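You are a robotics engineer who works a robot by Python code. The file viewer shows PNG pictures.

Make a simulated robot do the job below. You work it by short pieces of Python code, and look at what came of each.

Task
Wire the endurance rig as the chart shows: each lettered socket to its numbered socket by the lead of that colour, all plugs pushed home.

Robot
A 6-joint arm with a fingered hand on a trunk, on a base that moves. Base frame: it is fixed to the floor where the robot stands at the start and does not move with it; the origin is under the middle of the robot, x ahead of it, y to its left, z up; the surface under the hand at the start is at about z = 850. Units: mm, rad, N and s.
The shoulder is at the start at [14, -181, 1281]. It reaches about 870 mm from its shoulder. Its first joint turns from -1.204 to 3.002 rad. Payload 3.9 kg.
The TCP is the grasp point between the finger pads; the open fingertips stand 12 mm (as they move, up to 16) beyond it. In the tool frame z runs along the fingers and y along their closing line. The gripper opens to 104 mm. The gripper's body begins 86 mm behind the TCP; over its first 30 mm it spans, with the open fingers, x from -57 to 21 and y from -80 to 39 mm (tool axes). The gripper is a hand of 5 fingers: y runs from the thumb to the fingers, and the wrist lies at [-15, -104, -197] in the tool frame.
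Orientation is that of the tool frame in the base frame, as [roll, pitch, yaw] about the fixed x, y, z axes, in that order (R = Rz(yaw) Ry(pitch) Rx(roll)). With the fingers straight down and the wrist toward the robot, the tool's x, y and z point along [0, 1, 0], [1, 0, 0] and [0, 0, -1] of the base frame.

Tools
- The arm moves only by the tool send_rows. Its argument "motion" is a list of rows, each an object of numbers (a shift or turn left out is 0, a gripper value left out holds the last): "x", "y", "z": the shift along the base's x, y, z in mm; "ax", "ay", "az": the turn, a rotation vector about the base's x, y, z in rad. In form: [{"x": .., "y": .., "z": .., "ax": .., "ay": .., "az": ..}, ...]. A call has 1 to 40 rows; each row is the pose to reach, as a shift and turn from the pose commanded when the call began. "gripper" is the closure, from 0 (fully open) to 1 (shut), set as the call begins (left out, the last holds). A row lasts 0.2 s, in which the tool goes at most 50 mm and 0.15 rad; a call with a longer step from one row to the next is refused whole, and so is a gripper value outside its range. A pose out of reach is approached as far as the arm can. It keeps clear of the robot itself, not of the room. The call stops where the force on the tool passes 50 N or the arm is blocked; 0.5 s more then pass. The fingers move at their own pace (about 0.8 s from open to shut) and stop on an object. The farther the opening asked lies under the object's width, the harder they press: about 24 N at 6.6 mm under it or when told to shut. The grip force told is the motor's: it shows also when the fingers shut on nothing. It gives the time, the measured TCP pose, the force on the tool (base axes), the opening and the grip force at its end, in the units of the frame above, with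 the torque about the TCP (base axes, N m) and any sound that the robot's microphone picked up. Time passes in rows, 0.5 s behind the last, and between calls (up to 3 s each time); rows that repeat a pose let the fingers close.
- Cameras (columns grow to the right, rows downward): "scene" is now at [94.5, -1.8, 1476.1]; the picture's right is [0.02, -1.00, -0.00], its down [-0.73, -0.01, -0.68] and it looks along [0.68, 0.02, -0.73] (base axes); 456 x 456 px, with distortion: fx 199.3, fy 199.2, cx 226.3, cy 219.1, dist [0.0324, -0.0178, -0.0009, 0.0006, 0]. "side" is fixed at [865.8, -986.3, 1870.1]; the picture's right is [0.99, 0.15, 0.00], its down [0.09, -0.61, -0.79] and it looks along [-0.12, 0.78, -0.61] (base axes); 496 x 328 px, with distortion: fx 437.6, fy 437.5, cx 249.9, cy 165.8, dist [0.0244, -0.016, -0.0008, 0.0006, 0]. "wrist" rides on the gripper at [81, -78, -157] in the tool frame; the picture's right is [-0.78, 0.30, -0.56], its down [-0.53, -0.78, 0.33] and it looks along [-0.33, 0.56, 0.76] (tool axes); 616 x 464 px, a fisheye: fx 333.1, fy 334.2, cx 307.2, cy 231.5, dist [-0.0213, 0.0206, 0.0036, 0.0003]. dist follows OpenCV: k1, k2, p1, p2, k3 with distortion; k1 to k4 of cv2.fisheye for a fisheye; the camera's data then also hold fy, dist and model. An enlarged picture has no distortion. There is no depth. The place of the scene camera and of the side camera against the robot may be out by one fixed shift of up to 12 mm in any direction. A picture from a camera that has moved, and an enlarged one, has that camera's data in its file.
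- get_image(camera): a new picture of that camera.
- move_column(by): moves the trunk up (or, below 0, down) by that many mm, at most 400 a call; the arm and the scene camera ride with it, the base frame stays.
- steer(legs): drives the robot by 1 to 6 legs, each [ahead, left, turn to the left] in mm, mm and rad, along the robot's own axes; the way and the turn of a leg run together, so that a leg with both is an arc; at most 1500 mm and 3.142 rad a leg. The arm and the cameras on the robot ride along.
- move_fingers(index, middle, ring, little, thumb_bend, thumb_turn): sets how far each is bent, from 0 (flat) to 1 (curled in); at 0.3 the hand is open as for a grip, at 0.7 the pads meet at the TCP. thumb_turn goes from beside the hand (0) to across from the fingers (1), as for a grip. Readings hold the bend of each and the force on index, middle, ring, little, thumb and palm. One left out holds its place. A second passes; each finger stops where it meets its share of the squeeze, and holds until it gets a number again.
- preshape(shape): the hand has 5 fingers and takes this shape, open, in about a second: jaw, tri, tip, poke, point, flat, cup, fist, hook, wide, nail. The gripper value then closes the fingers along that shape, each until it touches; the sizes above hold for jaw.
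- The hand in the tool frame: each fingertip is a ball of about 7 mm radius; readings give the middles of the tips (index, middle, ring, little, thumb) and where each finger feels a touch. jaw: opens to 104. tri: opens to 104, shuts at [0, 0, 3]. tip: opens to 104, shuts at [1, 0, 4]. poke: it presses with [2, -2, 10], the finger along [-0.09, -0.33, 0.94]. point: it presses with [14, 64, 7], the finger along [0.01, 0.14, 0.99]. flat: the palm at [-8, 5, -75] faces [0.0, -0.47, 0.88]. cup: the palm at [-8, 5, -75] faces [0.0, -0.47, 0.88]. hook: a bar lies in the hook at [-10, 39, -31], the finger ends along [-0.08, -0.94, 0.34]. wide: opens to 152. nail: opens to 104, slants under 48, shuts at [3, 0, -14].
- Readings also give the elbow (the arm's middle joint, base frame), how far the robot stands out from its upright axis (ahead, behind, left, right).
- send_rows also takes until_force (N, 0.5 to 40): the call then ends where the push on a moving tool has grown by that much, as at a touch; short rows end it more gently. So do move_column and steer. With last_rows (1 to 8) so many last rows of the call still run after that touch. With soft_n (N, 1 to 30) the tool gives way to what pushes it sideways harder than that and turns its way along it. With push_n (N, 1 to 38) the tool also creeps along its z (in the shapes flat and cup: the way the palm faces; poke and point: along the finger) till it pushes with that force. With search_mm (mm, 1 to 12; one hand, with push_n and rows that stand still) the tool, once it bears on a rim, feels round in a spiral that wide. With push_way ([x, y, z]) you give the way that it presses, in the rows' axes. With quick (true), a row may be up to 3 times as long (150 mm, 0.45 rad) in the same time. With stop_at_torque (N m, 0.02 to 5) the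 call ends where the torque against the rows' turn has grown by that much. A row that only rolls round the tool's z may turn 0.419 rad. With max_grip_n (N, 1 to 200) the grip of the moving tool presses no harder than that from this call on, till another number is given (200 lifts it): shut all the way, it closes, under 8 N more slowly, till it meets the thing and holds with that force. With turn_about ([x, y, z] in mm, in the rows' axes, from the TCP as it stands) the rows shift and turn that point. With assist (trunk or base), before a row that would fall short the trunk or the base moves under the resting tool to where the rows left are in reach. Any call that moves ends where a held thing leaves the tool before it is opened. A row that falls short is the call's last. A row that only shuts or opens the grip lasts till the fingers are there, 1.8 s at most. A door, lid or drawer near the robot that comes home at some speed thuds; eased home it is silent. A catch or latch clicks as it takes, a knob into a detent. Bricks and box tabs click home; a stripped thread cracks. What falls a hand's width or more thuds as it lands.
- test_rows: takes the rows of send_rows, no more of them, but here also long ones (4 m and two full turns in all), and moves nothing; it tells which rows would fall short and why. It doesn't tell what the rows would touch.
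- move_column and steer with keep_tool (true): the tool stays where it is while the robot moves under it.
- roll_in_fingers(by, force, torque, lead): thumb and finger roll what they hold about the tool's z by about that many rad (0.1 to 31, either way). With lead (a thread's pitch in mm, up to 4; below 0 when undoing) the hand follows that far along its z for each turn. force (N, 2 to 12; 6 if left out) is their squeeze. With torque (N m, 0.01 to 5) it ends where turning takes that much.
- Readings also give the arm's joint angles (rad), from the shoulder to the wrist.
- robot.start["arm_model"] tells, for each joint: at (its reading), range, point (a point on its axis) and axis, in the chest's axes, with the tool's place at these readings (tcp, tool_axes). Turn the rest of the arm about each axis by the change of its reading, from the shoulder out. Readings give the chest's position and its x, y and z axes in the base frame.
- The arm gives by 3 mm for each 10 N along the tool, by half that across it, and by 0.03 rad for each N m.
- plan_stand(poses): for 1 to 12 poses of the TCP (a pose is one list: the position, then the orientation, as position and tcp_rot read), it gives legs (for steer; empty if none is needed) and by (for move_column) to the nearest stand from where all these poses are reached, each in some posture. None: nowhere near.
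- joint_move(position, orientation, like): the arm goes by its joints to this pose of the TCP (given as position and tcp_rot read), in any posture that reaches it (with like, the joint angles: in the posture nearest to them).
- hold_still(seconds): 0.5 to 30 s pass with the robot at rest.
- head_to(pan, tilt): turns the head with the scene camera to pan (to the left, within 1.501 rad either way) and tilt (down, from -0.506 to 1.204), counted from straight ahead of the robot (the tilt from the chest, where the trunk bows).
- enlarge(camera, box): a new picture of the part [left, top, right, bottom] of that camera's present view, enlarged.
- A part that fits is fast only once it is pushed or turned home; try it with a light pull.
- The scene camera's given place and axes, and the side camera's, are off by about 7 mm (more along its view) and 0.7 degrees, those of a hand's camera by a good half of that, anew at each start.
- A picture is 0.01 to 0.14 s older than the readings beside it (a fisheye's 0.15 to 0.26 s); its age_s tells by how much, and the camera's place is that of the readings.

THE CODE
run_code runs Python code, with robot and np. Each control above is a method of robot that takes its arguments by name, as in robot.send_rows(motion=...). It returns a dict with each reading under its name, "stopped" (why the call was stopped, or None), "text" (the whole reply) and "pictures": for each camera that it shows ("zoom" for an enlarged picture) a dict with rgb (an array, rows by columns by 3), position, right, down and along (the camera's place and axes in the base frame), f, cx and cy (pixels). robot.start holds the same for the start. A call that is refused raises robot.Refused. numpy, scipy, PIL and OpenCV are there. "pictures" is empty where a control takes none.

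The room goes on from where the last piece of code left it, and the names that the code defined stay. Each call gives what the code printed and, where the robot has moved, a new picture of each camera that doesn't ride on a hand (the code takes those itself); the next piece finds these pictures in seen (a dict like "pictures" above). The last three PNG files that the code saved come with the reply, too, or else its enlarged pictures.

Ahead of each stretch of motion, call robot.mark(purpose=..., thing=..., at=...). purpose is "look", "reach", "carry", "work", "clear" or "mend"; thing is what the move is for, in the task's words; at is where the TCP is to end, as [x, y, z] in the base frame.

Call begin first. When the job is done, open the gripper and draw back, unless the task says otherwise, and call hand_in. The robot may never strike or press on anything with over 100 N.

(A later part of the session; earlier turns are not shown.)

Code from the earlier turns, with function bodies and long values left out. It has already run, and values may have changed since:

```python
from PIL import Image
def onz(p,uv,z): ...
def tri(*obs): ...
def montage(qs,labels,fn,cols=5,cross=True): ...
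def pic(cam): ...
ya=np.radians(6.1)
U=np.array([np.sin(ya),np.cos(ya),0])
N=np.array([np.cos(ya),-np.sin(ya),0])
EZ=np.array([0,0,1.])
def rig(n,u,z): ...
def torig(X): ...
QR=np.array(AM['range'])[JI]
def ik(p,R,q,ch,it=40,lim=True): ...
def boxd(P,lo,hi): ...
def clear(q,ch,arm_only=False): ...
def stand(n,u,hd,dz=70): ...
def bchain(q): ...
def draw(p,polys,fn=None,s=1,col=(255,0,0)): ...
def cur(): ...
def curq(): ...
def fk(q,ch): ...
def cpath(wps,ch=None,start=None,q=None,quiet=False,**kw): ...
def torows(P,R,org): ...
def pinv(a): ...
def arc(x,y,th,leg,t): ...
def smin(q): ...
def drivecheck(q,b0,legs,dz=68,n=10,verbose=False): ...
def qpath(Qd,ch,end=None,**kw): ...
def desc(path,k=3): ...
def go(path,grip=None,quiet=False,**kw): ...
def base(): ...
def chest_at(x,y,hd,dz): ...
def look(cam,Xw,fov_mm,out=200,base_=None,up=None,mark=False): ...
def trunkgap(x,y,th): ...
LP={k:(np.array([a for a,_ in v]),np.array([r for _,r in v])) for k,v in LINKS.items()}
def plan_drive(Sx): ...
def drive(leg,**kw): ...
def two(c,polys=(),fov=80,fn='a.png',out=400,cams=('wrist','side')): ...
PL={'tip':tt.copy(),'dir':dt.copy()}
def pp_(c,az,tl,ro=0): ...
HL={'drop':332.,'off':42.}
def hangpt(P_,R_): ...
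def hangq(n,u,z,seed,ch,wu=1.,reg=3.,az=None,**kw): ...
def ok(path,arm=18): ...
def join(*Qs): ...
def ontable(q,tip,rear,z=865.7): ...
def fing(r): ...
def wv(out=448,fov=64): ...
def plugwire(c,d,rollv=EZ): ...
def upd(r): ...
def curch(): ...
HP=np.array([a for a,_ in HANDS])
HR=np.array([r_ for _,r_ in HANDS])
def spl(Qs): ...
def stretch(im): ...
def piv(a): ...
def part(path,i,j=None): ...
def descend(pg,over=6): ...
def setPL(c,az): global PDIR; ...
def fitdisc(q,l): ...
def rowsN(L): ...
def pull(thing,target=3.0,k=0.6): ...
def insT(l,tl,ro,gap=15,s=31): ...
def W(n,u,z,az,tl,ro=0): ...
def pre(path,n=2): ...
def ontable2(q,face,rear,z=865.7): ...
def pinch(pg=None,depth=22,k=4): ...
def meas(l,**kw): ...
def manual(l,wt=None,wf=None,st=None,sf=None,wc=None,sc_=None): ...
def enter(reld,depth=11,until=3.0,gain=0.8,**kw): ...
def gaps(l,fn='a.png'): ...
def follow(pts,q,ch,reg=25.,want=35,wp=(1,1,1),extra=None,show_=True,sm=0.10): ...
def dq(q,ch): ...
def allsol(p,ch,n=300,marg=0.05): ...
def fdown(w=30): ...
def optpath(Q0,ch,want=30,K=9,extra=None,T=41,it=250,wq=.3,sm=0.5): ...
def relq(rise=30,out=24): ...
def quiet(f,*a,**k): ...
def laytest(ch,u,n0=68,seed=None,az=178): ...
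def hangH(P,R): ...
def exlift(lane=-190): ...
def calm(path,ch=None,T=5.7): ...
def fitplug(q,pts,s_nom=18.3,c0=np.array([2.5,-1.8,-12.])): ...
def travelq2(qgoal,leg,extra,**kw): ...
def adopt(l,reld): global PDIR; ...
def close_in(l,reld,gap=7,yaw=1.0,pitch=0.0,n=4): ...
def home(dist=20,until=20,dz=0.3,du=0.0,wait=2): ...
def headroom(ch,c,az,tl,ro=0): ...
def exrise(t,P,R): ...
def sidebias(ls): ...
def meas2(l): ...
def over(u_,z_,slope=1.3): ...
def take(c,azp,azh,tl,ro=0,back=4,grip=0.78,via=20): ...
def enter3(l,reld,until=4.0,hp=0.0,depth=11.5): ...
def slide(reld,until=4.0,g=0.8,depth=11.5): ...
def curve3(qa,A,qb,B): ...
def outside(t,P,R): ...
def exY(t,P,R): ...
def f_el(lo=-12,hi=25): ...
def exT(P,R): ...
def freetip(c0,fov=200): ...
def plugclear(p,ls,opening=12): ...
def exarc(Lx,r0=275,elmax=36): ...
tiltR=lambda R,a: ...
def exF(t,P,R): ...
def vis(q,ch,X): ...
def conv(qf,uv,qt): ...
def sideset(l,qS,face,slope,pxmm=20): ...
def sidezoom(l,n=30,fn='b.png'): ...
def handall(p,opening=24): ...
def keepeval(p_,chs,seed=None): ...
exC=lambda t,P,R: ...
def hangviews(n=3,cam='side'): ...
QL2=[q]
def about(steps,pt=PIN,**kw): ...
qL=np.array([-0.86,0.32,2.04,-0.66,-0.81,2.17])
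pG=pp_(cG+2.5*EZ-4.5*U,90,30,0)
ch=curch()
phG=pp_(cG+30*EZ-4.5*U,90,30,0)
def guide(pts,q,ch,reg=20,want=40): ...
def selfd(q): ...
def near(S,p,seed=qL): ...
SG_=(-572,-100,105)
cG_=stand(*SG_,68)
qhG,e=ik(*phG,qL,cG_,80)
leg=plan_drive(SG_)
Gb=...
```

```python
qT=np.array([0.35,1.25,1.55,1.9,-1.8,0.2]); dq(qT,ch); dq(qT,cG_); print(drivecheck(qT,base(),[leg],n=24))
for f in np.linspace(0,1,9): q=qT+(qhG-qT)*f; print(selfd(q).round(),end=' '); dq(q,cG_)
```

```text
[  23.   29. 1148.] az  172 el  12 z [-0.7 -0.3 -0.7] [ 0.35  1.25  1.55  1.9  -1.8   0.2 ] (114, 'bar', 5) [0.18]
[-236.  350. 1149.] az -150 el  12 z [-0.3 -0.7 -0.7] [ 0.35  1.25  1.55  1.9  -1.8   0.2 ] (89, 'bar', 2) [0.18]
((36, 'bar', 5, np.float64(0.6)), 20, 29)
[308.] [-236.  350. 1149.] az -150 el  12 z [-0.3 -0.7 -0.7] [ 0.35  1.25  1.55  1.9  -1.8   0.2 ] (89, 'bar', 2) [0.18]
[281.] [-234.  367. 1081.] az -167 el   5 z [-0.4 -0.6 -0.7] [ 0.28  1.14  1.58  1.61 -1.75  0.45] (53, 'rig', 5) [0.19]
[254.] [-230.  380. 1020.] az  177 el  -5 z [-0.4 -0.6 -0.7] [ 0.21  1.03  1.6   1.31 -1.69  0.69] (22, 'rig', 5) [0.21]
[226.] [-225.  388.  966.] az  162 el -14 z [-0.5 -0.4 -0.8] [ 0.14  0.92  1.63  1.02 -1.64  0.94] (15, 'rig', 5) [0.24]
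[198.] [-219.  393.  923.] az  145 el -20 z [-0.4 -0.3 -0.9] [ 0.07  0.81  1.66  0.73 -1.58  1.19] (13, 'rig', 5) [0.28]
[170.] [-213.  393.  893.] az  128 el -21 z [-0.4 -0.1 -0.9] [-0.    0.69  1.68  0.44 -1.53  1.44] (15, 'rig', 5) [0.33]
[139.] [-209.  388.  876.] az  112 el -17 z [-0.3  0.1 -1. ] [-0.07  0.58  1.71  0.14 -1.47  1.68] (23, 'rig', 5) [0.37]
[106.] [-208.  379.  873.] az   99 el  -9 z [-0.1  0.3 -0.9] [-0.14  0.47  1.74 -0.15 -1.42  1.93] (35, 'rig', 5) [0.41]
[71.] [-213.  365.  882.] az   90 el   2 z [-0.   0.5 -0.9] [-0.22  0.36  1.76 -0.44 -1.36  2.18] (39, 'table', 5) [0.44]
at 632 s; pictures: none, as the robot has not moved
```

```python
qT=np.array([0.35,1.30,1.56,1.97,-1.8,0.2]); dq(qT,ch); print(drivecheck(qT,base(),[leg],n=24))
exG=lambda t,P,R:(np.maximum(882+(1-t)*200-P[...,2],0)**2).sum(1)/60
QdG=optpath(np.array([qT,qhG]),cG_,want=35,K=6,extra=exG)
for q in QdG[::16]: print(selfd(q).round(),end=' '); dq(q,cG_)
pp,R_=cur()
rel_=cpath([(pp+N*14+EZ*1,R_),(pp+N*38+EZ*12-U*3,R_),(pp+N*54+EZ*27-U*22,R_),(pp+N*58+EZ*48-U*58,R_)],v=2,v0=2,v1=2)[2]
Qm=optpath(np.array([rel_[-1],qT]),ch,want=40,K=5,extra=lambda t,P,R:(np.maximum(P[...,1]-78,0)**2).sum(1)/100)
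pth=ok(qpath(join(rel_,Qm[1:]),ch,v=34,acc=6,v0=4,v1=6))
for i in range(len(pth[0])): print(plugclear((pth[0][i],pth[1][i]),['C'],16)['C'][0],end=' '); dq(pth[2][i],ch)
```

```text
[  20.   23. 1166.] az  173 el  13 z [-0.7 -0.3 -0.7] [ 0.35  1.3   1.56  1.97 -1.8   0.2 ] (124, 'bar', 5) [0.16]
((54, 'bar', 5, np.float64(0.6)), 20, 29)
cost 7.4 40
[317.] [-235.  343. 1167.] az -149 el  13 z [-0.3 -0.7 -0.7] [ 0.35  1.3   1.56  1.97 -1.8   0.2 ] (102, 'bar', 2) [0.16]
[303.] [-236.  362. 1134.] az -160 el   6 z [-0.4 -0.6 -0.7] [ 0.33  1.23  1.62  1.75 -1.77  0.39] (83, 'bar', 2) [0.17]
[285.] [-238.  378. 1101.] az -171 el  -2 z [-0.4 -0.6 -0.7] [ 0.3   1.15  1.67  1.52 -1.75  0.58] (65, 'bar', 2) [0.18]
[264.] [-239.  392. 1068.] az  178 el  -9 z [-0.4 -0.5 -0.8] [ 0.26  1.07  1.73  1.28 -1.74  0.77] (50, 'bar', 2) [0.19]
[241.] [-239.  403. 1036.] az  165 el -15 z [-0.4 -0.4 -0.8] [ 0.22  0.97  1.77  1.03 -1.73  0.96] (39, 'rig', 5) [0.21]
[213.] [-239.  411. 1006.] az  152 el -20 z [-0.4 -0.3 -0.9] [ 0.17  0.86  1.81  0.77 -1.73  1.14] (36, 'rig', 5) [0.23]
[182.] [-239.  414.  977.] az  137 el -21 z [-0.3 -0.1 -0.9] [ 0.12  0.74  1.82  0.5  -1.72  1.32] (38, 'rig', 2) [0.27]
[152.] [-235.  411.  950.] az  122 el -19 z [-0.3  0.  -1. ] [ 0.05  0.63  1.83  0.24 -1.67  1.51] (35, 'rig', 2) [0.3]
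[126.] [-228.  399.  926.] az  109 el -13 z [-0.2  0.2 -1. ] [-0.05  0.54  1.84  0.   -1.57  1.72] (42, 'rig', 2) [0.34]
[100.] [-219.  383.  904.] az   98 el  -5 z [-0.1  0.4 -0.9] [-0.15  0.45  1.82 -0.23 -1.46  1.95] (48, 'rig', 5) [0.39]
rows 58 arm 38 rig@0 | hand 18 rig@0 | marg 0.63 j4@33 | smin 0.23@57 | dq 0.01 | err 0.000 | q [ 0.19  0.99  1.28  1.72 -1.32 -0.52]
cost 1.2 38
rows 16 arm 38 rig@0 | hand 18 rig@0 | marg 0.21 j4@15 | smin 0.16@15 | dq 0.13 | err 0.000 | q [ 0.35  1.3   1.56  1.97 -1.8   0.2 ]
3.7 [ 10. 135. 911.] az  178 el   1 z [-0.5  0.  -0.9] [ 0.22  0.76  1.35  1.47 -1.28 -0.44] (18, 'rig', 5) [0.29]
6.9 [ 16. 135. 911.] az  178 el   1 z [-0.5  0.  -0.9] [ 0.24  0.76  1.32  1.47 -1.29 -0.45] (23, 'rig', 5) [0.29]
14.1 [ 26. 135. 912.] az  178 el   1 z [-0.5  0.  -0.9] [ 0.28  0.76  1.26  1.47 -1.31 -0.48] (34, 'rig', 5) [0.28]
25.7 [ 41. 133. 919.] az  178 el   1 z [-0.5  0.  -0.9] [ 0.33  0.77  1.19  1.48 -1.34 -0.52] (49, 'rig', 5) [0.26]
35.5 [ 57. 125. 930.] az  178 el   1 z [-0.5  0.  -0.9] [ 0.36  0.8   1.15  1.5  -1.37 -0.54] (65, 'rig', 5) [0.24]
40.9 [ 66. 103. 944.] az  178 el   1 z [-0.5  0.  -0.9] [ 0.3   0.88  1.2   1.59 -1.37 -0.54] (74, 'rig', 5) [0.24]
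43.4 [ 68.  77. 961.] az  178 el   2 z [-0.5  0.  -0.9] [ 0.2   0.99  1.28  1.72 -1.32 -0.52] (76, 'rig', 5) [0.23]
42.5 [ 67.  69. 991.] az  178 el   4 z [-0.5 -0.  -0.8] [ 0.21  1.04  1.32  1.75 -1.39 -0.42] (78, 'rig', 5) [0.22]
54.5 [  67.   61. 1022.] az  177 el   6 z [-0.6 -0.1 -0.8] [ 0.23  1.09  1.35  1.77 -1.46 -0.32] (82, 'rig', 5) [0.21]
72.3 [  62.   54. 1053.] az  176 el   8 z [-0.6 -0.1 -0.8] [ 0.25  1.14  1.39  1.8  -1.53 -0.21] (89, 'rig', 5) [0.2]
92.4 [  52.   46. 1082.] az  176 el  10 z [-0.6 -0.2 -0.8] [ 0.27  1.18  1.44  1.84 -1.6  -0.11] (97, 'rig', 5) [0.19]
112.9 [  42.   40. 1108.] az  175 el  11 z [-0.6 -0.2 -0.7] [ 0.29  1.22  1.48  1.88 -1.67 -0.01] (107, 'bar', 5) [0.18]
131.4 [  34.   34. 1130.] az  175 el  12 z [-0.7 -0.3 -0.7] [ 0.31  1.25  1.51  1.91 -1.72  0.07] (114, 'bar', 5) [0.17]
146.4 [  28.   29. 1147.] az  174 el  13 z [-0.7 -0.3 -0.7] [ 0.33  1.27  1.53  1.94 -1.76  0.13] (118, 'bar', 5) [0.17]
157.5 [  23.   26. 1159.] az  174 el  13 z [-0.7 -0.3 -0.7] [ 0.34  1.29  1.55  1.96 -1.78  0.17] (121, 'bar', 5) [0.16]
164.4 [  20.   23. 1166.] az  173 el  13 z [-0.7 -0.3 -0.7] [ 0.35  1.3   1.56  1.97 -1.8   0.2 ] (124, 'bar', 5) [0.16]
at 632 s; pictures: none, as the robot has not moved
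```

```python
robot.mark(purpose='clear',thing='red plug in socket 3',at=pth[0][6].tolist())
r=go(pre(part(pth,0,7),2),grip=0.85); fing(r)
robot.mark(purpose='reach',thing='green lead',at=pG[0].tolist())
r=go(part(pth,6),grip=0.78); fing(r)
leg=plan_drive(SG_)
q=look('side',rig(70,130,930),330,600); Image.fromarray(q['rgb']).save('b.png')
chk=drivecheck(curq(),base(),[leg],n=24); assert chk[0][0]>35
r=drive(leg); ch=curch()
p=pic('side'); Image.fromarray(p['rgb']).resize((1240,820),Image.BICUBIC).save('a.png')
```

```text
t=635.9 rig [ 73.5  75.4 960.5] F(n,u,z) [-0.2 -0.4 -1.2] w 16.6 g 0.0 q [ 0.21  0.98  1.27  1.7  -1.33 -0.52] stop: None
  tips [3.3, 16.2, -14.6] [2.7, -16.0, -15.3] f 0.1 0.0 []
t=638.1 rig [  22.7   20.8 1165.4] F(n,u,z) [-0.4 -1.1  1. ] w 22.7 g 0.2 q [ 0.36  1.3   1.56  1.96 -1.81  0.2 ] stop: None
  tips [2.9, 18.8, -14.6] [2.3, -20.2, -14.8] f 0.0 0.0 []
leg [22.893, 57.603, 0.655] gaps [20, 31, 40, 49, 59, 69, 72] ((56, 'bar', 5, np.float64(0.6)), 20, 29)
t=640.4 rig [-230.7  347.1 1166.3] F(n,u,z) [-0.5  0.8  0.1] w 22.7 g 0.1 q [ 0.36  1.29  1.56  1.96 -1.82  0.2 ] stop: None
stand [-571.  -98.] 104.6 gap [72. 42.]
at 640 s; pictures: scene, side, b.png, a.png
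```

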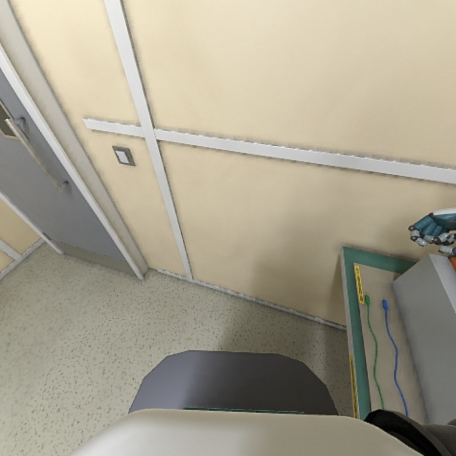

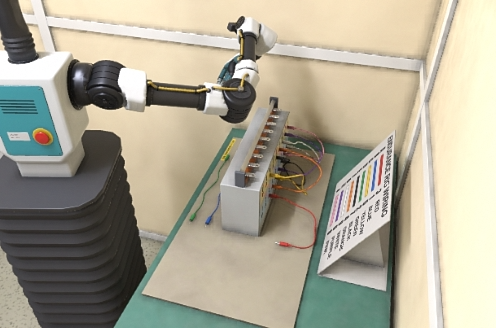

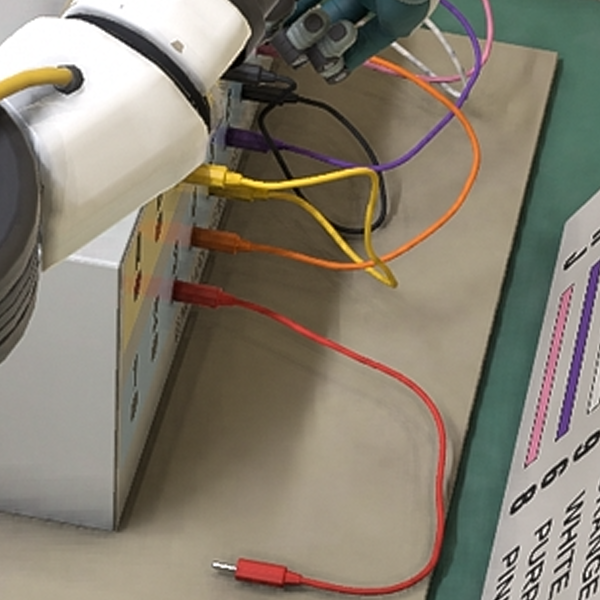

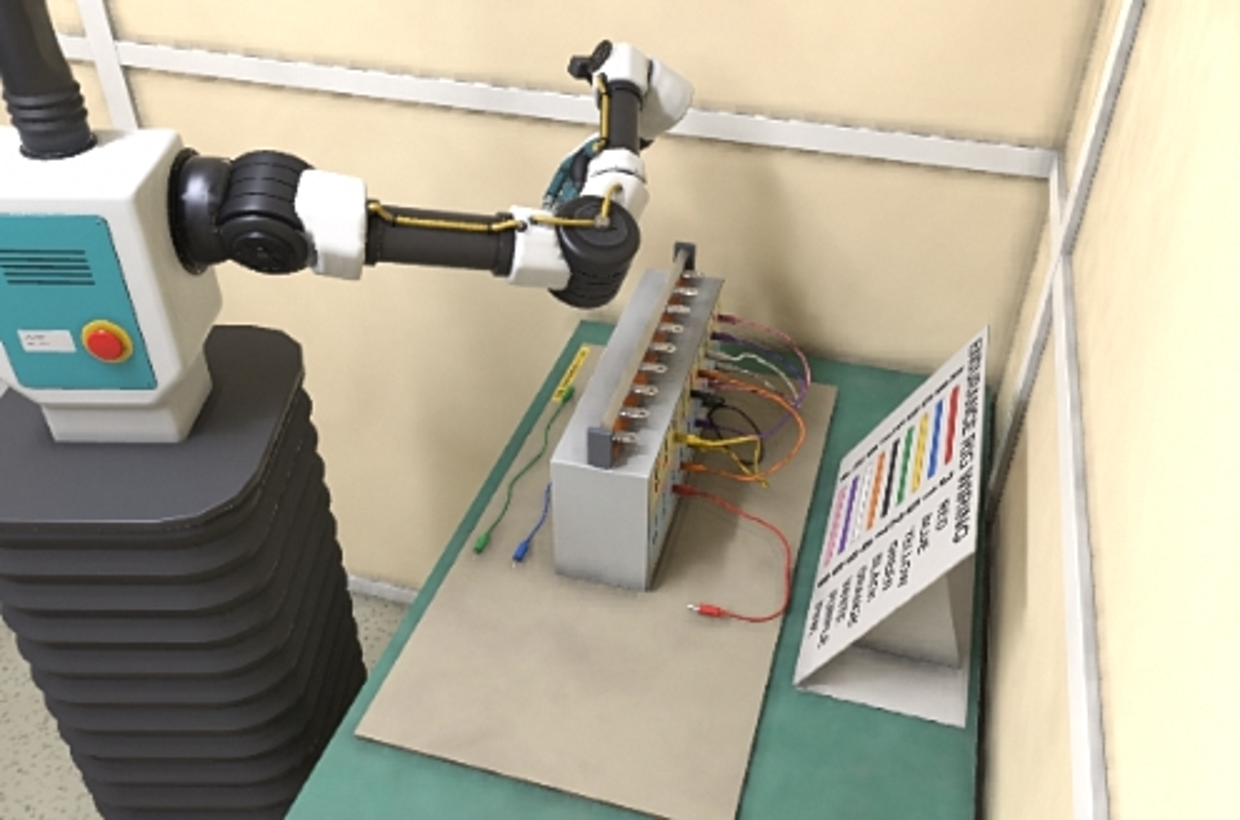

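```python
ch=curch(); cG=rig(-214,364,865.7); azG=91
phG=pp_(cG+30*EZ-4.5*pinv(azG),azG,29,0); qhG,e=ik(*phG,qhG,ch,80)
QdG=optpath(np.array([curq(),qhG]),ch,want=38,K=6,extra=exG)
pth=ok(qpath(QdG,ch,end=phG,v=40,acc=7,v0=6,v1=5)); desc(pth,2)
rows=torows(pth[0][1:],pth[1][1:],cur()); print(robot.test_rows(motion=rows)['text'])
pg=pp_(cG+2.5*EZ-4.5*pinv(azG),azG,29,0); qg,e=ik(*pg,qhG,ch,80); print(clear(qg,ch,True))
# high pose for the way back
SD=(-518,-124,79); cD=stand(*SD,68); qH=hangq(55,80,1135,np.array([1.15,1.38,1.31,1.98,-1.8,-0.2]),cD,wu=1,az=182); dq(qH,ch); print(hangpt(*fk(qH,ch))[0])
```

```text
cost 7.3 39
rows 25 arm 38 rig@15 | hand 38 rig@15 | marg 0.20 j4@1 | smin 0.16@0 | dq 0.13 | err 0.000 | q [-0.23  0.36  1.79 -0.43 -1.38  2.15]
   0 [-231.  347. 1166.] pin az -150 el 14
   2 [-232.  353. 1155.] pin az -153 el 12
   4 [-233.  365. 1133.] pin az -161 el 7
   6 [-236.  382. 1101.] pin az -171 el -1
   8 [-238.  396. 1068.] pin az 178 el -9
   10 [-240.  407. 1036.] pin az 165 el -15
   12 [-242.  415. 1007.] pin az 152 el -19
   14 [-243.  418.  979.] pin az 137 el -21
   16 [-239.  414.  953.] pin az 123 el -19
   18 [-231.  401.  928.] pin az 110 el -14
   20 [-222.  384.  906.] pin az 100 el -6
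   22 [-216.  371.  890.] pin az 94 el -1
   24 [-214.  364.  882.] pin az 91 el 2
every row is in reach
fingertips at the last pose, as now bent (base frame): [[592.0, 331.0, 895.0], [567.0, 306.0, 918.0], [562.0, 289.0, 919.0], [560.0, 275.0, 918.0], [553.0, 334.0, 896.0]]
(70, 'table', 4)
hang [  55.   80. 1135.] tcp [   2.   77. 1471.] az -175 el 19 [ 1.07  1.49  1.37  2.29 -1.91  0.42] (167, 'wall', 4) [0.1]
[-190.  311. 1469.] az -149 el  19 z [-0.7 -0.3 -0.7] [ 1.07  1.49  1.37  2.29 -1.91  0.42] (193, 'bar', 2) [0.1]
[[-144.21  337.65 1132.7 ]]
at 640 s; pictures: scene, side
```

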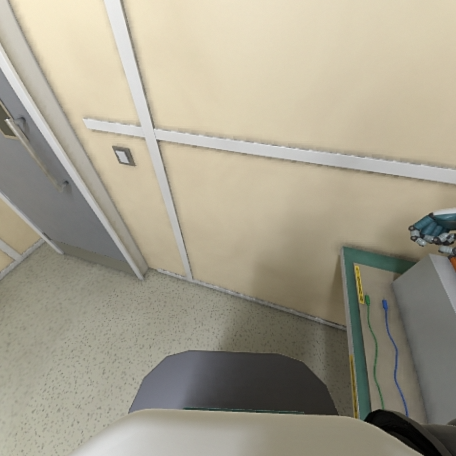

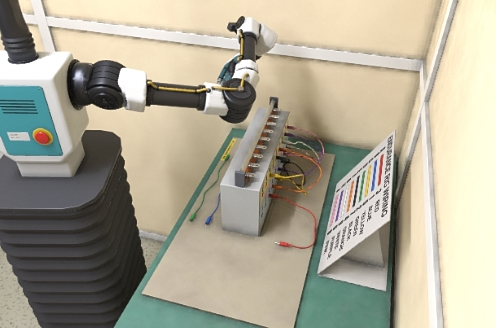

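```python
r=go(pth); fing(r)
robot.get_image(camera='wrist'); QQ=two(cG,plugwire(cG,pinv(azG)),80,'a.png',500,cams=('wrist','scene'))
p=pic('wrist'); Image.fromarray(p['rgb']).save('b.png')
```

```text
t=646.3 rig [-215.4  365.   882.5] F(n,u,z) [-0.  -0.9  0.6] w 22.7 g 0.0 q [-0.22  0.36  1.78 -0.43 -1.36  2.15] stop: None
  tips [2.9, 18.8, -14.6] [2.3, -20.2, -14.8] f 0.1 0.1 []
at 646 s; pictures: scene, side, a.png, b.png
```

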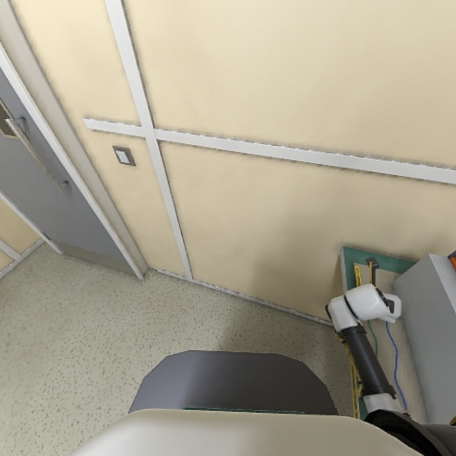

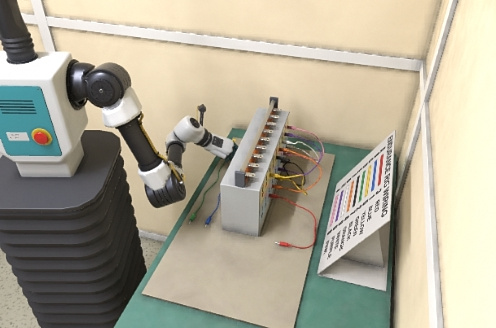

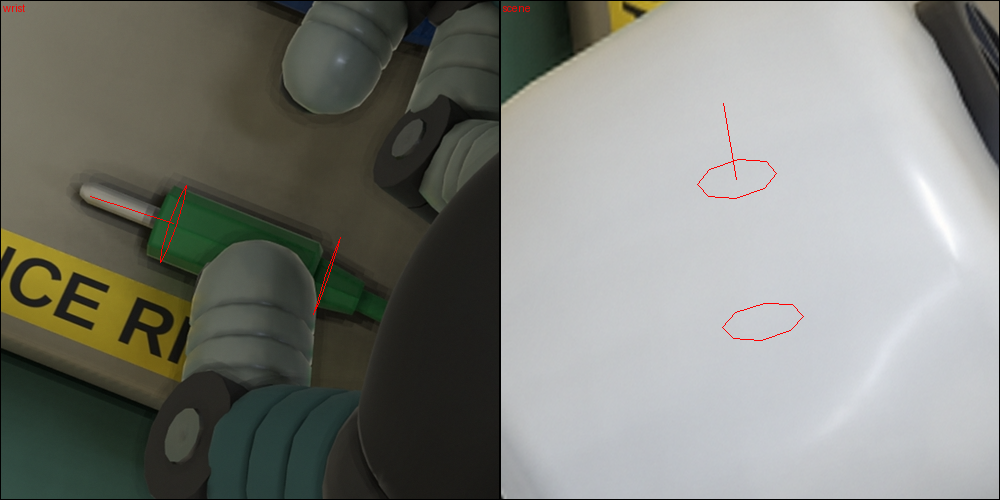

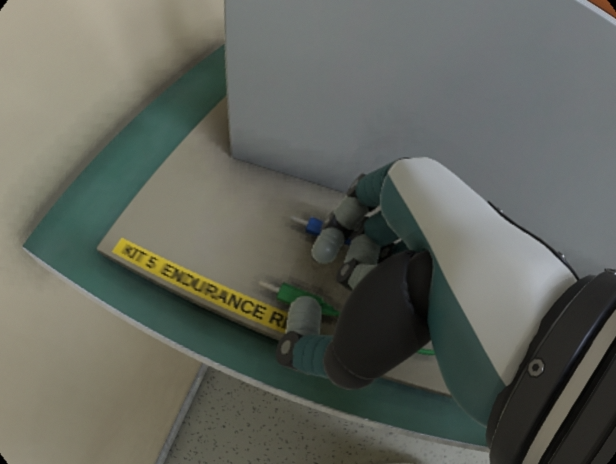

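```python
c,az=ontable(QQ[0],(80,188),(361,302))
qb=look('wrist',rig(-150,385,863),110,660); Image.fromarray(stretch(qb['rgb'])).save('b.png')
pg=pp_(c+2.5*EZ-5*pinv(az),az-2,29,-0.5); q_,e=ik(*pg,curq(),ch,50); print(e,clear(q_,ch,True))
r=pinch(pg); setPL(c,az)
robot.get_image(camera='wrist'); QQ=two(c,plugwire(c,pinv(az)),80,'a.png',500,cams=('wrist',))
```

```text
len 48.6 centre [-215.   366.2  865.7] az 87.4
0.00014998661555211523 (69, 'table', 4)
t=648.8 rig [-216.3  366.3  852.7] F(n,u,z) [-0.4 -1.1  1.9] w 22.9 g 0.1 q [-0.16  0.3   1.65 -0.5  -1.36  2.22] stop: stopped in row 10: the force on the tool changed by as much as was asked; the commanded pose now lies on the row's line, as far along as the tool got
tip heights [866.16 866.53]
t=651.2 rig [-215.5  364.8  852.5] F(n,u,z) [-0.4 -0.8  3.4] w 6.7 g 6.3 q [-0.16  0.3   1.64 -0.5  -1.36  2.23] stop: None
  tips [4.2, 9.3, -14.4] [2.3, -12.5, -16.0] f 4.8 6.1 ['touch: [[2.4, 5.2, -12.8], -, -, -, [2.0, -8.5, -12.5]]']
PL [31.3 -0.5  2. ] [ 0.88 -0.03  0.48] pinch from face 19.1 c [  2.3   0.6 -13.8]
at 651 s; pictures: scene, side, b.png, a.png
```

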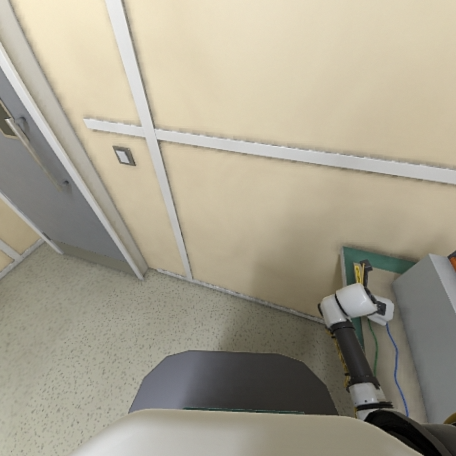

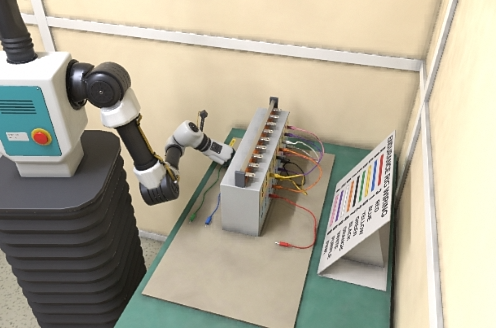

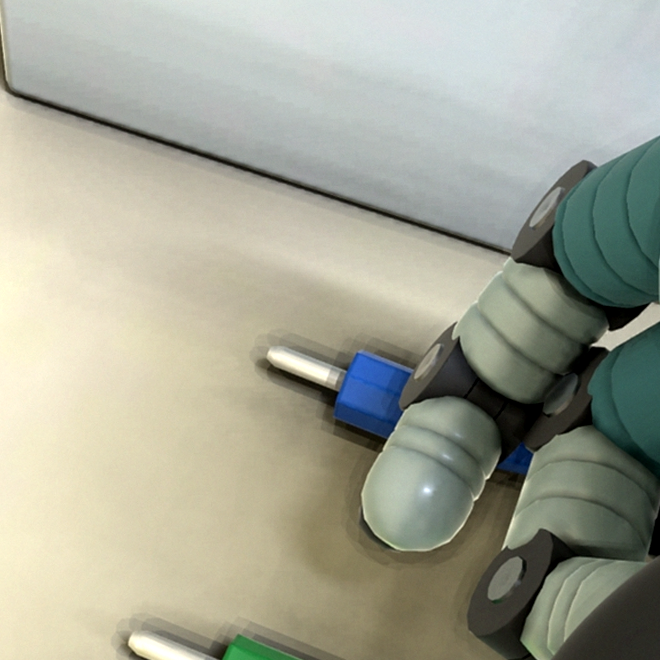

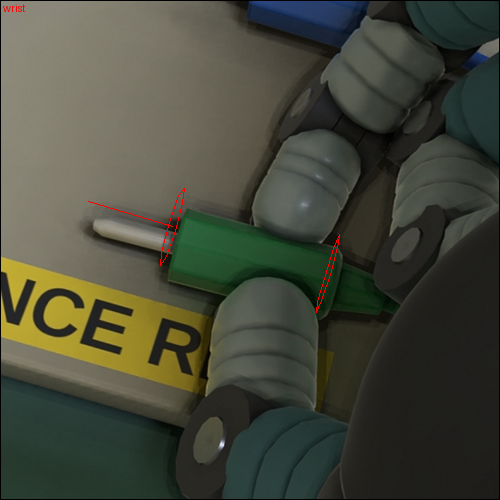

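```python
print('blue tip',torig(onz(qb,(267,352),865.7)).round(1),'face',torig(onz(qb,(347,384),865.7)).round(1),'rig edge',torig(onz(qb,(12,93),860)).round(1),torig(onz(qb,(505,249),860)).round(1))
c,az=ontable(QQ[0],(92,224),(388,297)); setPL(c,az); ch=curch()
qH=hangq(55,80,1135,qH,cD,wu=1,az=182)
Qi=np.vstack([curq(),QdG[::-1][::20],qH])
Qd=optpath(Qi,ch,want=35,K=9,extra=exlift(-215))
for q in Qd[::10]: print(hangpt(*fk(q,ch))[0][0].round(0),end=' '); dq(q,ch)
```

```text
blue tip [-160.3  392.6  865.7] face [-161.2  378.6  865.7] rig edge [-118.8  458.7  860. ] [-118.1  362.2  860. ]
len 48.5 centre [-217.2  364.5  865.7] az 90.6
PL [29.6 -4.1  1.1] [ 0.87 -0.09  0.48] pinch from face 17.4 c [  2.1  -1.3 -13.9]
hang [  55.   80. 1135.] tcp [   3.   78. 1479.] az -177 el 28 [ 1.07  1.49  1.33  2.3  -1.91  0.61] (159, 'wall', 4) [0.1]
cost 15.6 83
[-216.  313.  534.] [-215.  365.  852.] az   90 el   0 z [ 0.   0.5 -0.9] [-0.16  0.3   1.64 -0.5  -1.36  2.23] (11, 'table', 5) [0.46]
[-215.  337.  614.] [-219.  388.  932.] az   95 el  -0 z [-0.   0.5 -0.9] [-0.12  0.41  1.85 -0.35 -1.53  2.06] (58, 'rig', 5) [0.4]
[-215.  353.  658.] [-226.  402.  973.] az  102 el  -4 z [-0.1  0.4 -0.9] [-0.05  0.51  1.94 -0.17 -1.65  1.92] (52, 'rig', 2) [0.32]
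[-214.  370.  688.] [-232.  416.  999.] az  109 el  -8 z [-0.2  0.3 -0.9] [ 0.02  0.6   1.97  0.03 -1.73  1.81] (38, 'rig', 2) [0.27]
[-215.  384.  727.] [-239.  426. 1037.] az  117 el -10 z [-0.2  0.2 -0.9] [ 0.09  0.7   2.01  0.22 -1.79  1.72] (35, 'rig', 2) [0.22]
[-215.  394.  768.] [-245.  431. 1076.] az  125 el -12 z [-0.3  0.2 -0.9] [ 0.17  0.81  2.04  0.42 -1.85  1.64] (43, 'rig', 2) [0.18]
[-214.  404.  804.] [-250.  435. 1111.] az  134 el -13 z [-0.3  0.1 -0.9] [ 0.27  0.9   2.03  0.63 -1.88  1.55] (49, 'bar', 2) [0.16]
[-215.  410.  842.] [-256.  436. 1150.] az  143 el -12 z [-0.4 -0.  -0.9] [ 0.36  0.99  2.01  0.84 -1.9   1.47] (58, 'bar', 2) [0.14]
[-213.  412.  881.] [-258.  432. 1190.] az  151 el -11 z [-0.4 -0.1 -0.9] [ 0.46  1.07  1.99  1.03 -1.91  1.38] (70, 'bar', 2) [0.13]
[-207.  412.  916.] [-255.  425. 1228.] az  159 el  -8 z [-0.4 -0.2 -0.9] [ 0.55  1.15  1.93  1.22 -1.91  1.28] (89, 'bar', 2) [0.13]
[-203.  409.  950.] [-253.  416. 1266.] az  166 el  -4 z [-0.5 -0.2 -0.8] [ 0.65  1.21  1.86  1.41 -1.9   1.18] (109, 'bar', 2) [0.13]
[-199.  401.  984.] [-251.  402. 1304.] az  173 el   1 z [-0.5 -0.3 -0.8] [ 0.73  1.27  1.8   1.57 -1.9   1.07] (128, 'bar', 2) [0.13]
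[-190.  392. 1016.] [-243.  387. 1341.] az  180 el   6 z [-0.6 -0.3 -0.8] [ 0.81  1.32  1.72  1.73 -1.9   0.97] (146, 'bar', 2) [0.13]
[-187.  381. 1047.] [-239.  370. 1378.] az -173 el  13 z [-0.6 -0.3 -0.7] [ 0.89  1.36  1.63  1.9  -1.89  0.87] (160, 'bar', 2) [0.13]
[-190.  368. 1077.] [-241.  351. 1413.] az -164 el  19 z [-0.7 -0.4 -0.7] [ 0.96  1.39  1.57  2.05 -1.88  0.79] (171, 'bar', 2) [0.13]
[-179.  352. 1107.] [-227.  330. 1447.] az -157 el  23 z [-0.7 -0.4 -0.6] [ 1.02  1.43  1.47  2.19 -1.89  0.7 ] (182, 'bar', 2) [0.12]
at 651 s; pictures: none, as the robot has not moved
```

```python
H=hangpt(*fk(Qd,ch))[0]; k=int(np.argmax(H[:,2]>872)); print(k,H[k])
p1=qpath(Qd[:k+1],ch,v=36,acc=3,v0=4,v1=3); p2=qpath(Qd[k:],ch,v=34,acc=5,v0=3,v1=4); p2=calm(p2)
pth=ok(tuple(np.concatenate([a,b_[1:]]) for a,b_ in zip(p1,p2))); print(len(pth[0]))
print(robot.test_rows(motion=torows(pth[0][1:41],pth[1][1:41],cur()))['text'][:200])
robot.mark(purpose='carry',thing='green lead to socket D',at=pth[0][-1].tolist())
r=go(pre(p1,3),grip=1.0,max_grip_n=200); fing(r)
p=pic('side'); Image.fromarray(p['rgb']).resize((1240,820),Image.BICUBIC).save('a.png')
Qw=wv(600,64); Image.fromarray(stretch(Qw['rgb'])).save('b.png')
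```

```text
78 [-214.32  412.34  873.11]
rows 22 arm 35 rig@11 | hand 11 table@0 | marg 0.10 j4@21 | smin 0.14@21 | dq 0.15 | err 0.000 | q [ 0.44  1.06  1.99  0.99 -1.9   1.4 ]
rows 18 arm 67 bar@0 | hand 67 bar@0 | marg 0.10 j4@3 | smin 0.10@17 | dq 0.13 | err 0.000 | q [ 1.07  1.49  1.33  2.3  -1.91  0.61]
rows 24 arm 67 bar@0 | hand 67 bar@0 | marg 0.10 j4@23 | smin 0.10@23 | dq 0.12 | err 0.000 | q [ 1.07  1.49  1.33  2.3  -1.91  0.61]
45
every row is in reach
fingertips at the last pose, as now bent (base frame): [[588.0, 298.0, 1481.0], [632.0, 301.0, 1497.0], [648.0, 302.0, 1487.0], [658.0, 304.0, 1480.0], [596.0, 278.0, 1482.0]]
t=657.1 rig [-258.2  431.3 1182.1] F(n,u,z) [ 0.2  0.3 -0.4] w 4.7 g 10.7 q [ 0.42  1.09  2.02  1.02 -1.87  1.43] stop: None
  tips [4.3, 7.7, -14.3] [3.8, -12.9, -15.4] f 10.1 9.6 ['touch: [[3.6, 4.2, -12.0], -, -, -, [3.1, -6.8, -12.3]]']
at 659 s; pictures: scene, side, a.png, b.png
```

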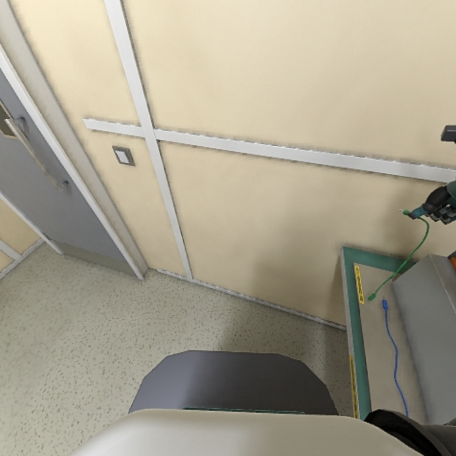

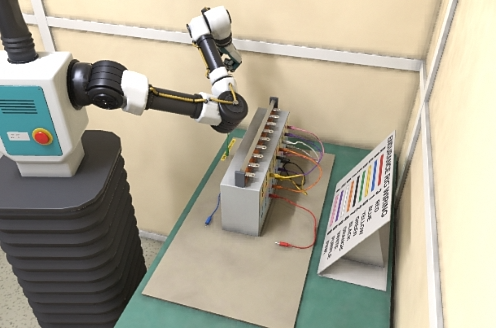

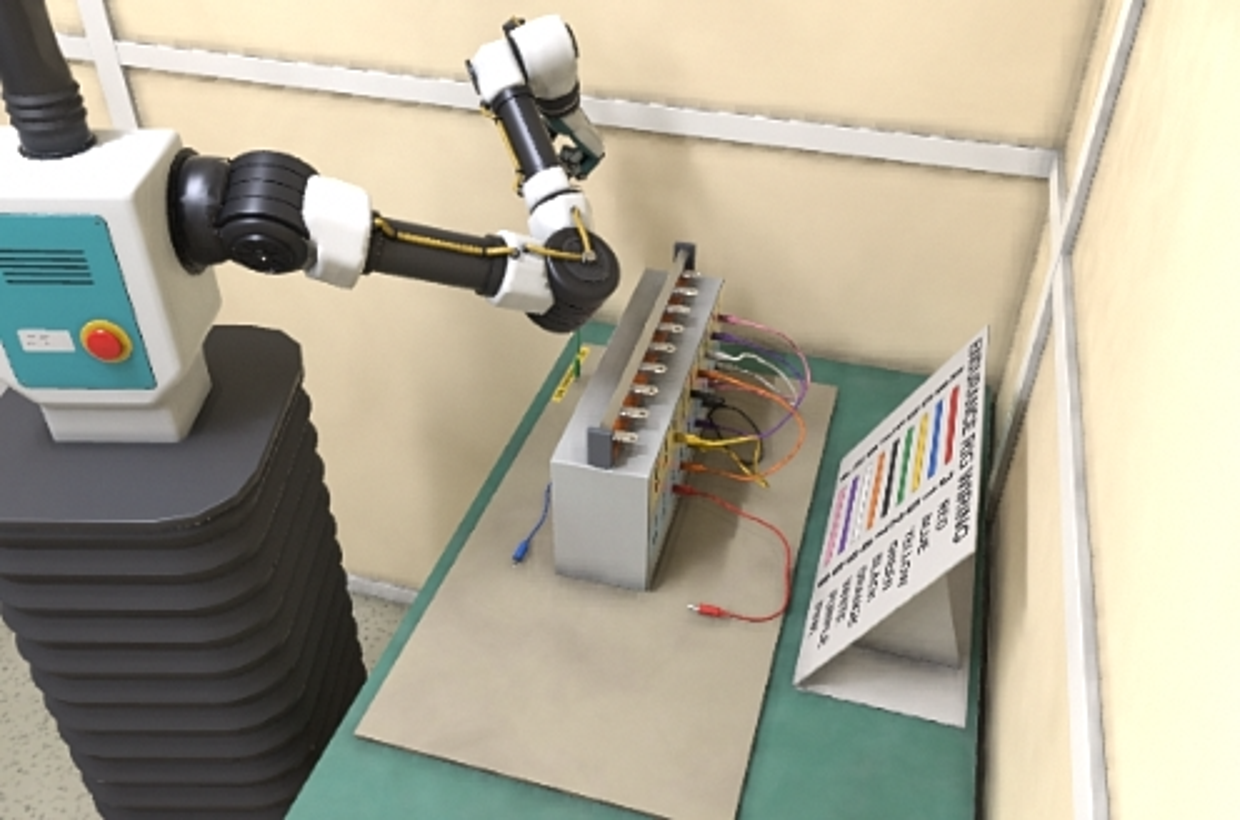

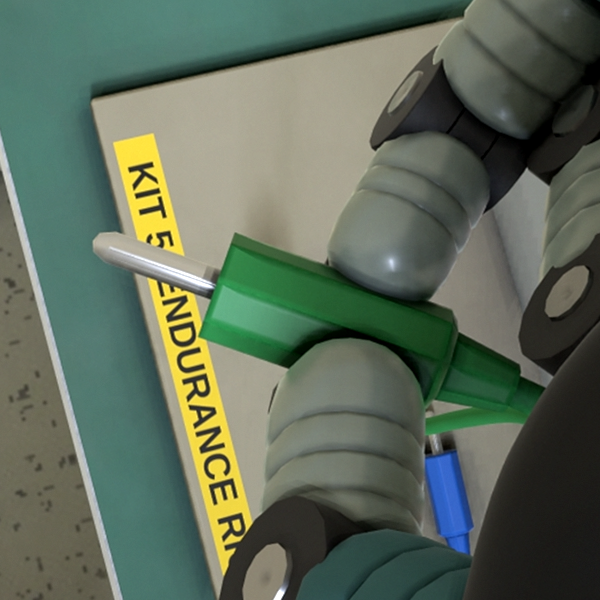

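```python
t_,d_=fitplug(Qw,{0:(93,242),14:(216,285),48:(512,392)},17.5)
r=go(p2); fing(r)
H,_=hangpt(*fk(curq(),curch())); print(H)
QS=[look(cam,rig(*H[0]),240,500) for cam in ('side','scene')]
montage([dict(rgb=np.array(draw(q,[rig(*H[0])]))) for q in QS],['side','scene'],'a.png',2)
```

```text
tilt 25.3 yaw -0.3 from face 17.0 off [1.1 0.2] tip [30.5 -0.9  1.5] res [-0.1 -0.5 -0.6  0.5  0.7  0.2 -0.2 -0.2  1.6  0.3]
t=668.0 rig [-192.4  309.6 1477.2] F(n,u,z) [ 0.1 -0.3 -0.3] w 4.2 g 10.6 q [ 1.03  1.52  1.35  2.34 -1.87  0.6 ] stop: None
  tips [4.8, 8.6, -13.9] [4.4, -13.1, -14.9] f 9.7 9.3 ['touch: [[5.0, 2.6, -12.0], -, -, -, [3.9, -7.9, -12.4]]']
[[-146.31  334.03 1133.59]]
at 669 s; pictures: scene, side, a.png
```

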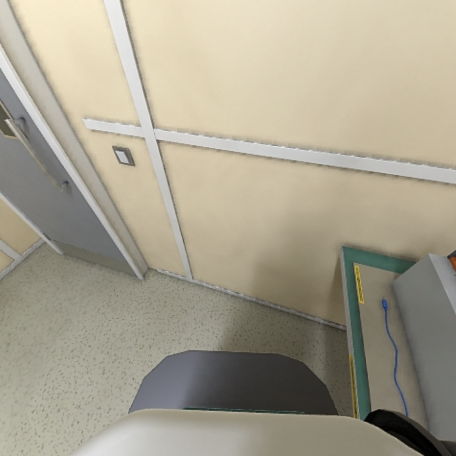

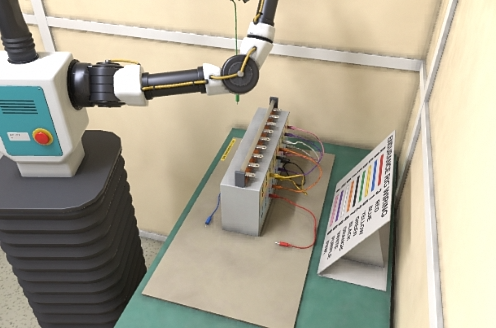

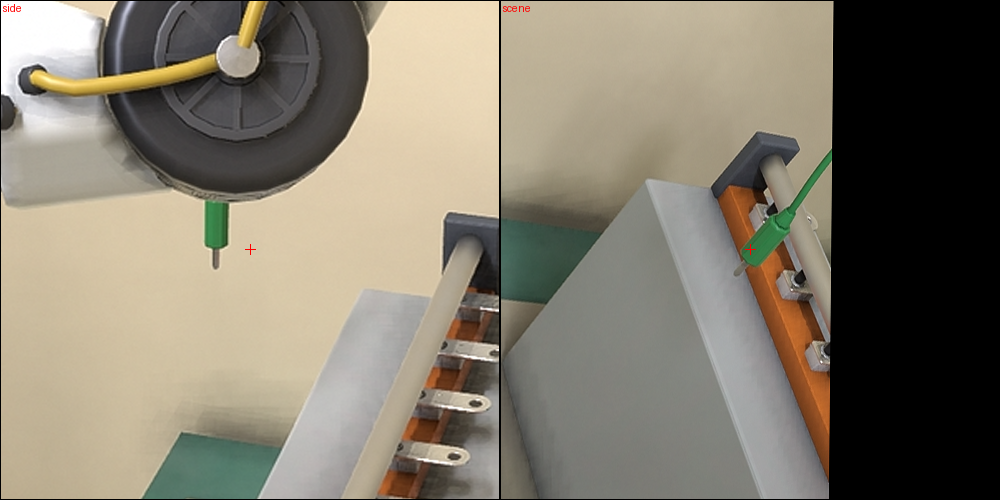

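```python
print(torig(tri((QS[0],(215,269)),(QS[1],(234,277)))[0]))
PL['tip'],PL['dir']=t_,d_; PDIR=d_
SD=(-518,-122,79); leg=plan_drive(SD); b=base()
for t in np.linspace(0,1,7):
    c=chest_at(*arc(*b,leg,t),68); print(hangpt(*fk(curq(),c))[0][0].round(0),end=' ')
robot.mark(purpose='carry',thing='green lead to socket D',at=fk(curq(),c)[0][0].tolist())
r=drive(leg,until_force=10); fing(r)
H,_=hangpt(*fk(curq(),curch())); print(H)
ims=[]
for i in range(3):
    q=look('side',rig(*H[0]),300,400); ims.append(np.array(draw(q,[rig(*H[0])])))
Image.fromarray(np.hstack(ims)).save('a.png')
```

```text
[-159.43  319.14 1129.59]
leg [-25.293, -52.749, -0.446] gaps [72, 68, 59, 50, 41, 32, 24] ((164, 'wall', 4, np.float64(1.0)), 24, 33)
[-144.  325. 1134.] [-105.  290. 1134.] [ -68.  252. 1134.] [ -34.  212. 1134.] [  -2.  169. 1134.] [  25.  123. 1134.] [  50.   76. 1134.] t=672.5 rig [   0.5   83.5 1479.4] F(n,u,z) [ 1.4 -0.8 -0.6] w 4.5 g 10.7 q [ 1.03  1.52  1.35  2.34 -1.87  0.6 ] stop: None
stand [-516. -119.] 79.3 gap [23. 36.]
  tips [4.5, 7.5, -14.0] [4.4, -13.1, -14.9] f 9.9 9.0 ['touch: [[3.4, 4.4, -11.8], -, -, -, [2.8, -8.2, -12.4]]']
[[  51.36   81.75 1133.4 ]]
at 675 s; pictures: scene, side, a.png
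```

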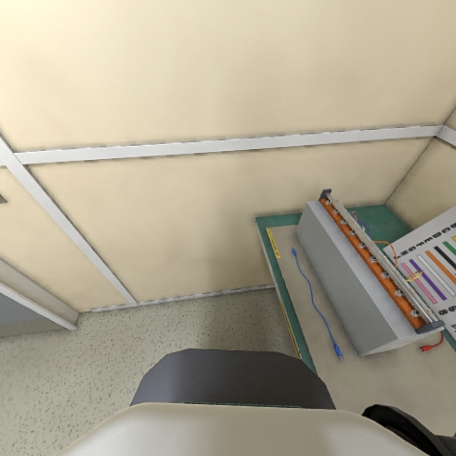

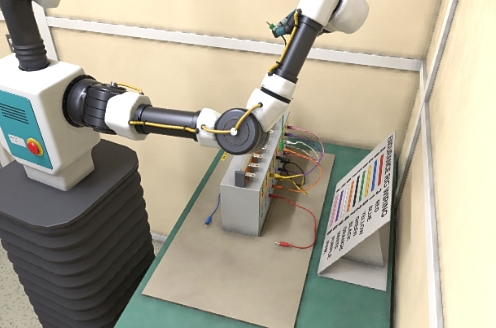

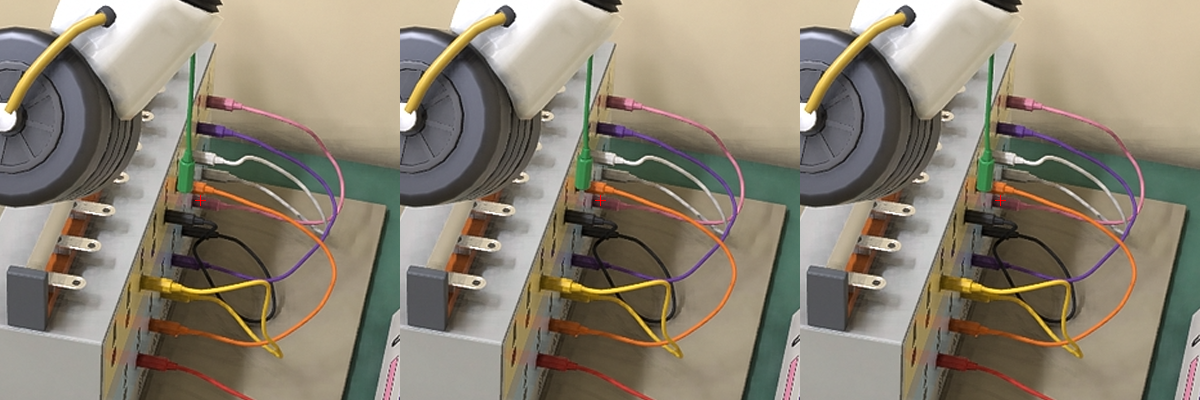

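```python
HL['off']=17.; HL['drop']=334.
ch=curch(); q=curq(); QH=[q]; seeds=[None,np.array([0.6,1.5,1.4,2.3,-1.9,0.4]),QL2[0]]
q=hangq(52,82,1000,seeds[1],ch,wu=1,az=182); QH.append(q)
q=hangq(50,82,876,seeds[2],ch,wu=1,az=182); QH.append(q)
pth=ok(calm(qpath(spl(QH),ch,v=30,acc=6,v0=4,v1=4)))
for i in range(0,len(pth[2]),2): print(hangpt(pth[0][i:i+1],pth[1][i:i+1])[0][0].round(0),end=' ')
r=go(pth); fing(r)
Image.fromarray(hangviews()).save('a.png')
```

```text
hang [  52.   98. 1000.] tcp [  13.   93. 1355.] az -177 el 38 [ 0.6   1.51  1.21  2.51 -1.93  0.3 ] (123, 'wall', 4) [0.1]
hang [ 50.  83. 876.] tcp [  10.   75. 1227.] az -177 el 33 [ 0.25  1.5   1.28  2.41 -1.91  0.07] (132, 'wall', 4) [0.1]
rows 14 arm 122 wall@7 | hand 122 wall@7 | marg 0.08 j4@7 | smin 0.09@0 | dq 0.09 | err 0.000 | q [ 0.25  1.5   1.28  2.41 -1.91  0.07]
rows 20 arm 124 wall@11 | hand 124 wall@11 | marg 0.08 j4@10 | smin 0.09@0 | dq 0.08 | err 0.000 | q [ 0.25  1.5   1.28  2.41 -1.91  0.07]
[  42.   82. 1131.] [  42.   83. 1128.] [  44.   86. 1114.] [  47.   92. 1083.] [  50.   98. 1035.] [ 52.  99. 981.] [ 52.  95. 932.] [ 51.  88. 898.] [ 50.  84. 881.] [ 50.  83. 876.] t=679.3 rig [   9.1   75.6 1226. ] F(n,u,z) [-0.   0.3 -1.1] w 3.7 g 11.6 q [ 0.23  1.51  1.28  2.42 -1.89  0.06] stop: None
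  tips [3.9, 7.4, -13.8] [1.7, -11.6, -14.8] f 8.3 7.8 ['touch: [[3.2, 2.7, -12.7], -, -, -, [2.2, -6.5, -12.1]]']
[[ 49.11  83.61 875.04]]
at 682 s; pictures: scene, side, a.png
```

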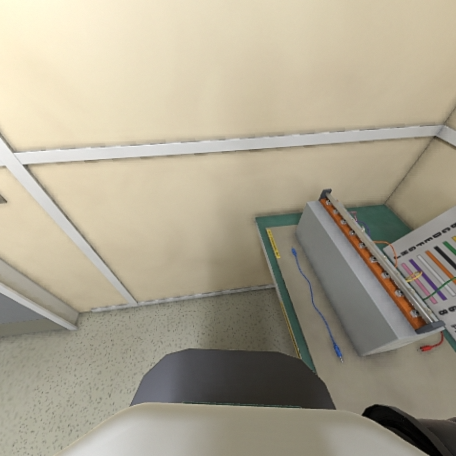

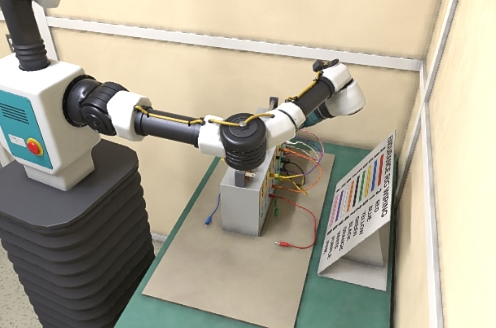

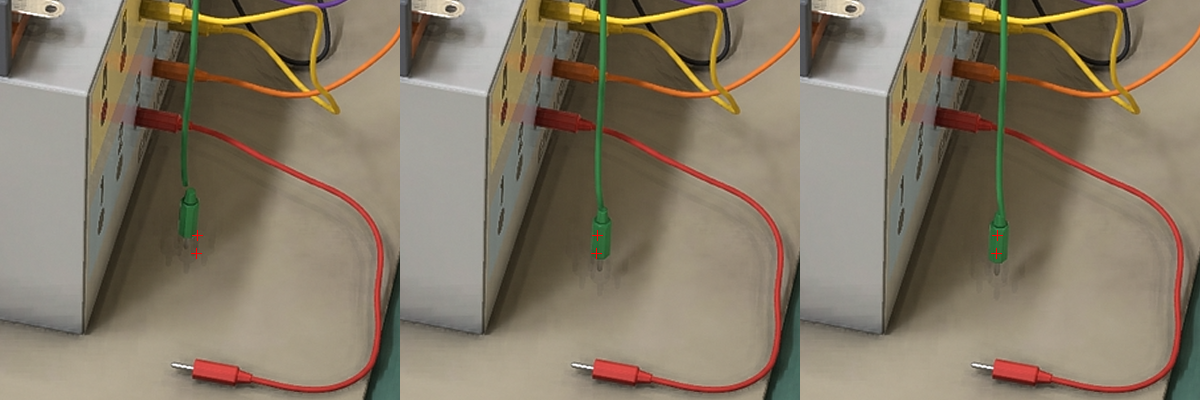

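```python
r=upd(robot.hold_still(seconds=3)); ch=curch(); q=curq(); QL2=[q]
for n,u,z in ((54,80,848),(104,80,795),(126,80,736)):
    q=hangq(n,u,z,q,ch,wu=1,az=182); QL2.append(q)
pth=ok(qpath(spl(QL2),ch,v=20,acc=3,v0=4,v1=5))
robot.mark(purpose='carry',thing='green lead, free end laid on the mat',at=pth[0][-1].tolist())
r=go(pth); fing(r)
q=look('side',rig(95,110,920),340,600); Image.fromarray(q['rgb']).save('a.png')
robot.get_image(camera='wrist'); pp,R_=cur(); c=pp+R_@(PL['tip']-27*PL['dir']); QQ=[wv(500,70), look('side',pp+R_@PL['c'],70,500)]
montage([dict(rgb=np.array(draw(q,plugwire(c,R_@PL['dir'])))) for q in QQ],['wrist','side'],'b.png',2)
p=pic('wrist'); Image.fromarray(p['rgb']).resize((1232,928),Image.BICUBIC).save('c.png')
```

```text
hang [ 54.  80. 848.] tcp [  14.   72. 1199.] az -178 el 32 [ 0.19  1.48  1.27  2.37 -1.88  0.02] (129, 'wall', 4) [0.1]
hang [104.  80. 795.] tcp [  62.   74. 1137.] az -179 el 23 [ 0.16  1.42  1.16  2.18 -1.77 -0.19] (103, 'wall', 4) [0.11]
hang [126.  80. 736.] tcp [  84.   75. 1072.] az -179 el 17 [ 0.13  1.34  1.1   2.05 -1.66 -0.35] (98, 'wall', 4) [0.12]
rows 14 arm 98 wall@11 | hand 98 wall@11 | marg 0.12 j4@1 | smin 0.09@0 | dq 0.05 | err 0.000 | q [ 0.13  1.34  1.1   2.05 -1.66 -0.35]
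t=691.3 rig [  83.6   74.1 1071.1] F(n,u,z) [-0.5  0.8 -0.5] w 3.7 g 10.8 q [ 0.14  1.33  1.1   2.03 -1.67 -0.35] stop: None
  tips [3.9, 7.4, -13.8] [3.0, -12.4, -15.0] f 8.2 7.7 ['touch: [[3.5, 2.4, -12.3], -, -, -, [2.5, -6.5, -12.1]]']
at 691 s; pictures: scene, side, a.png, b.png, c.png
```

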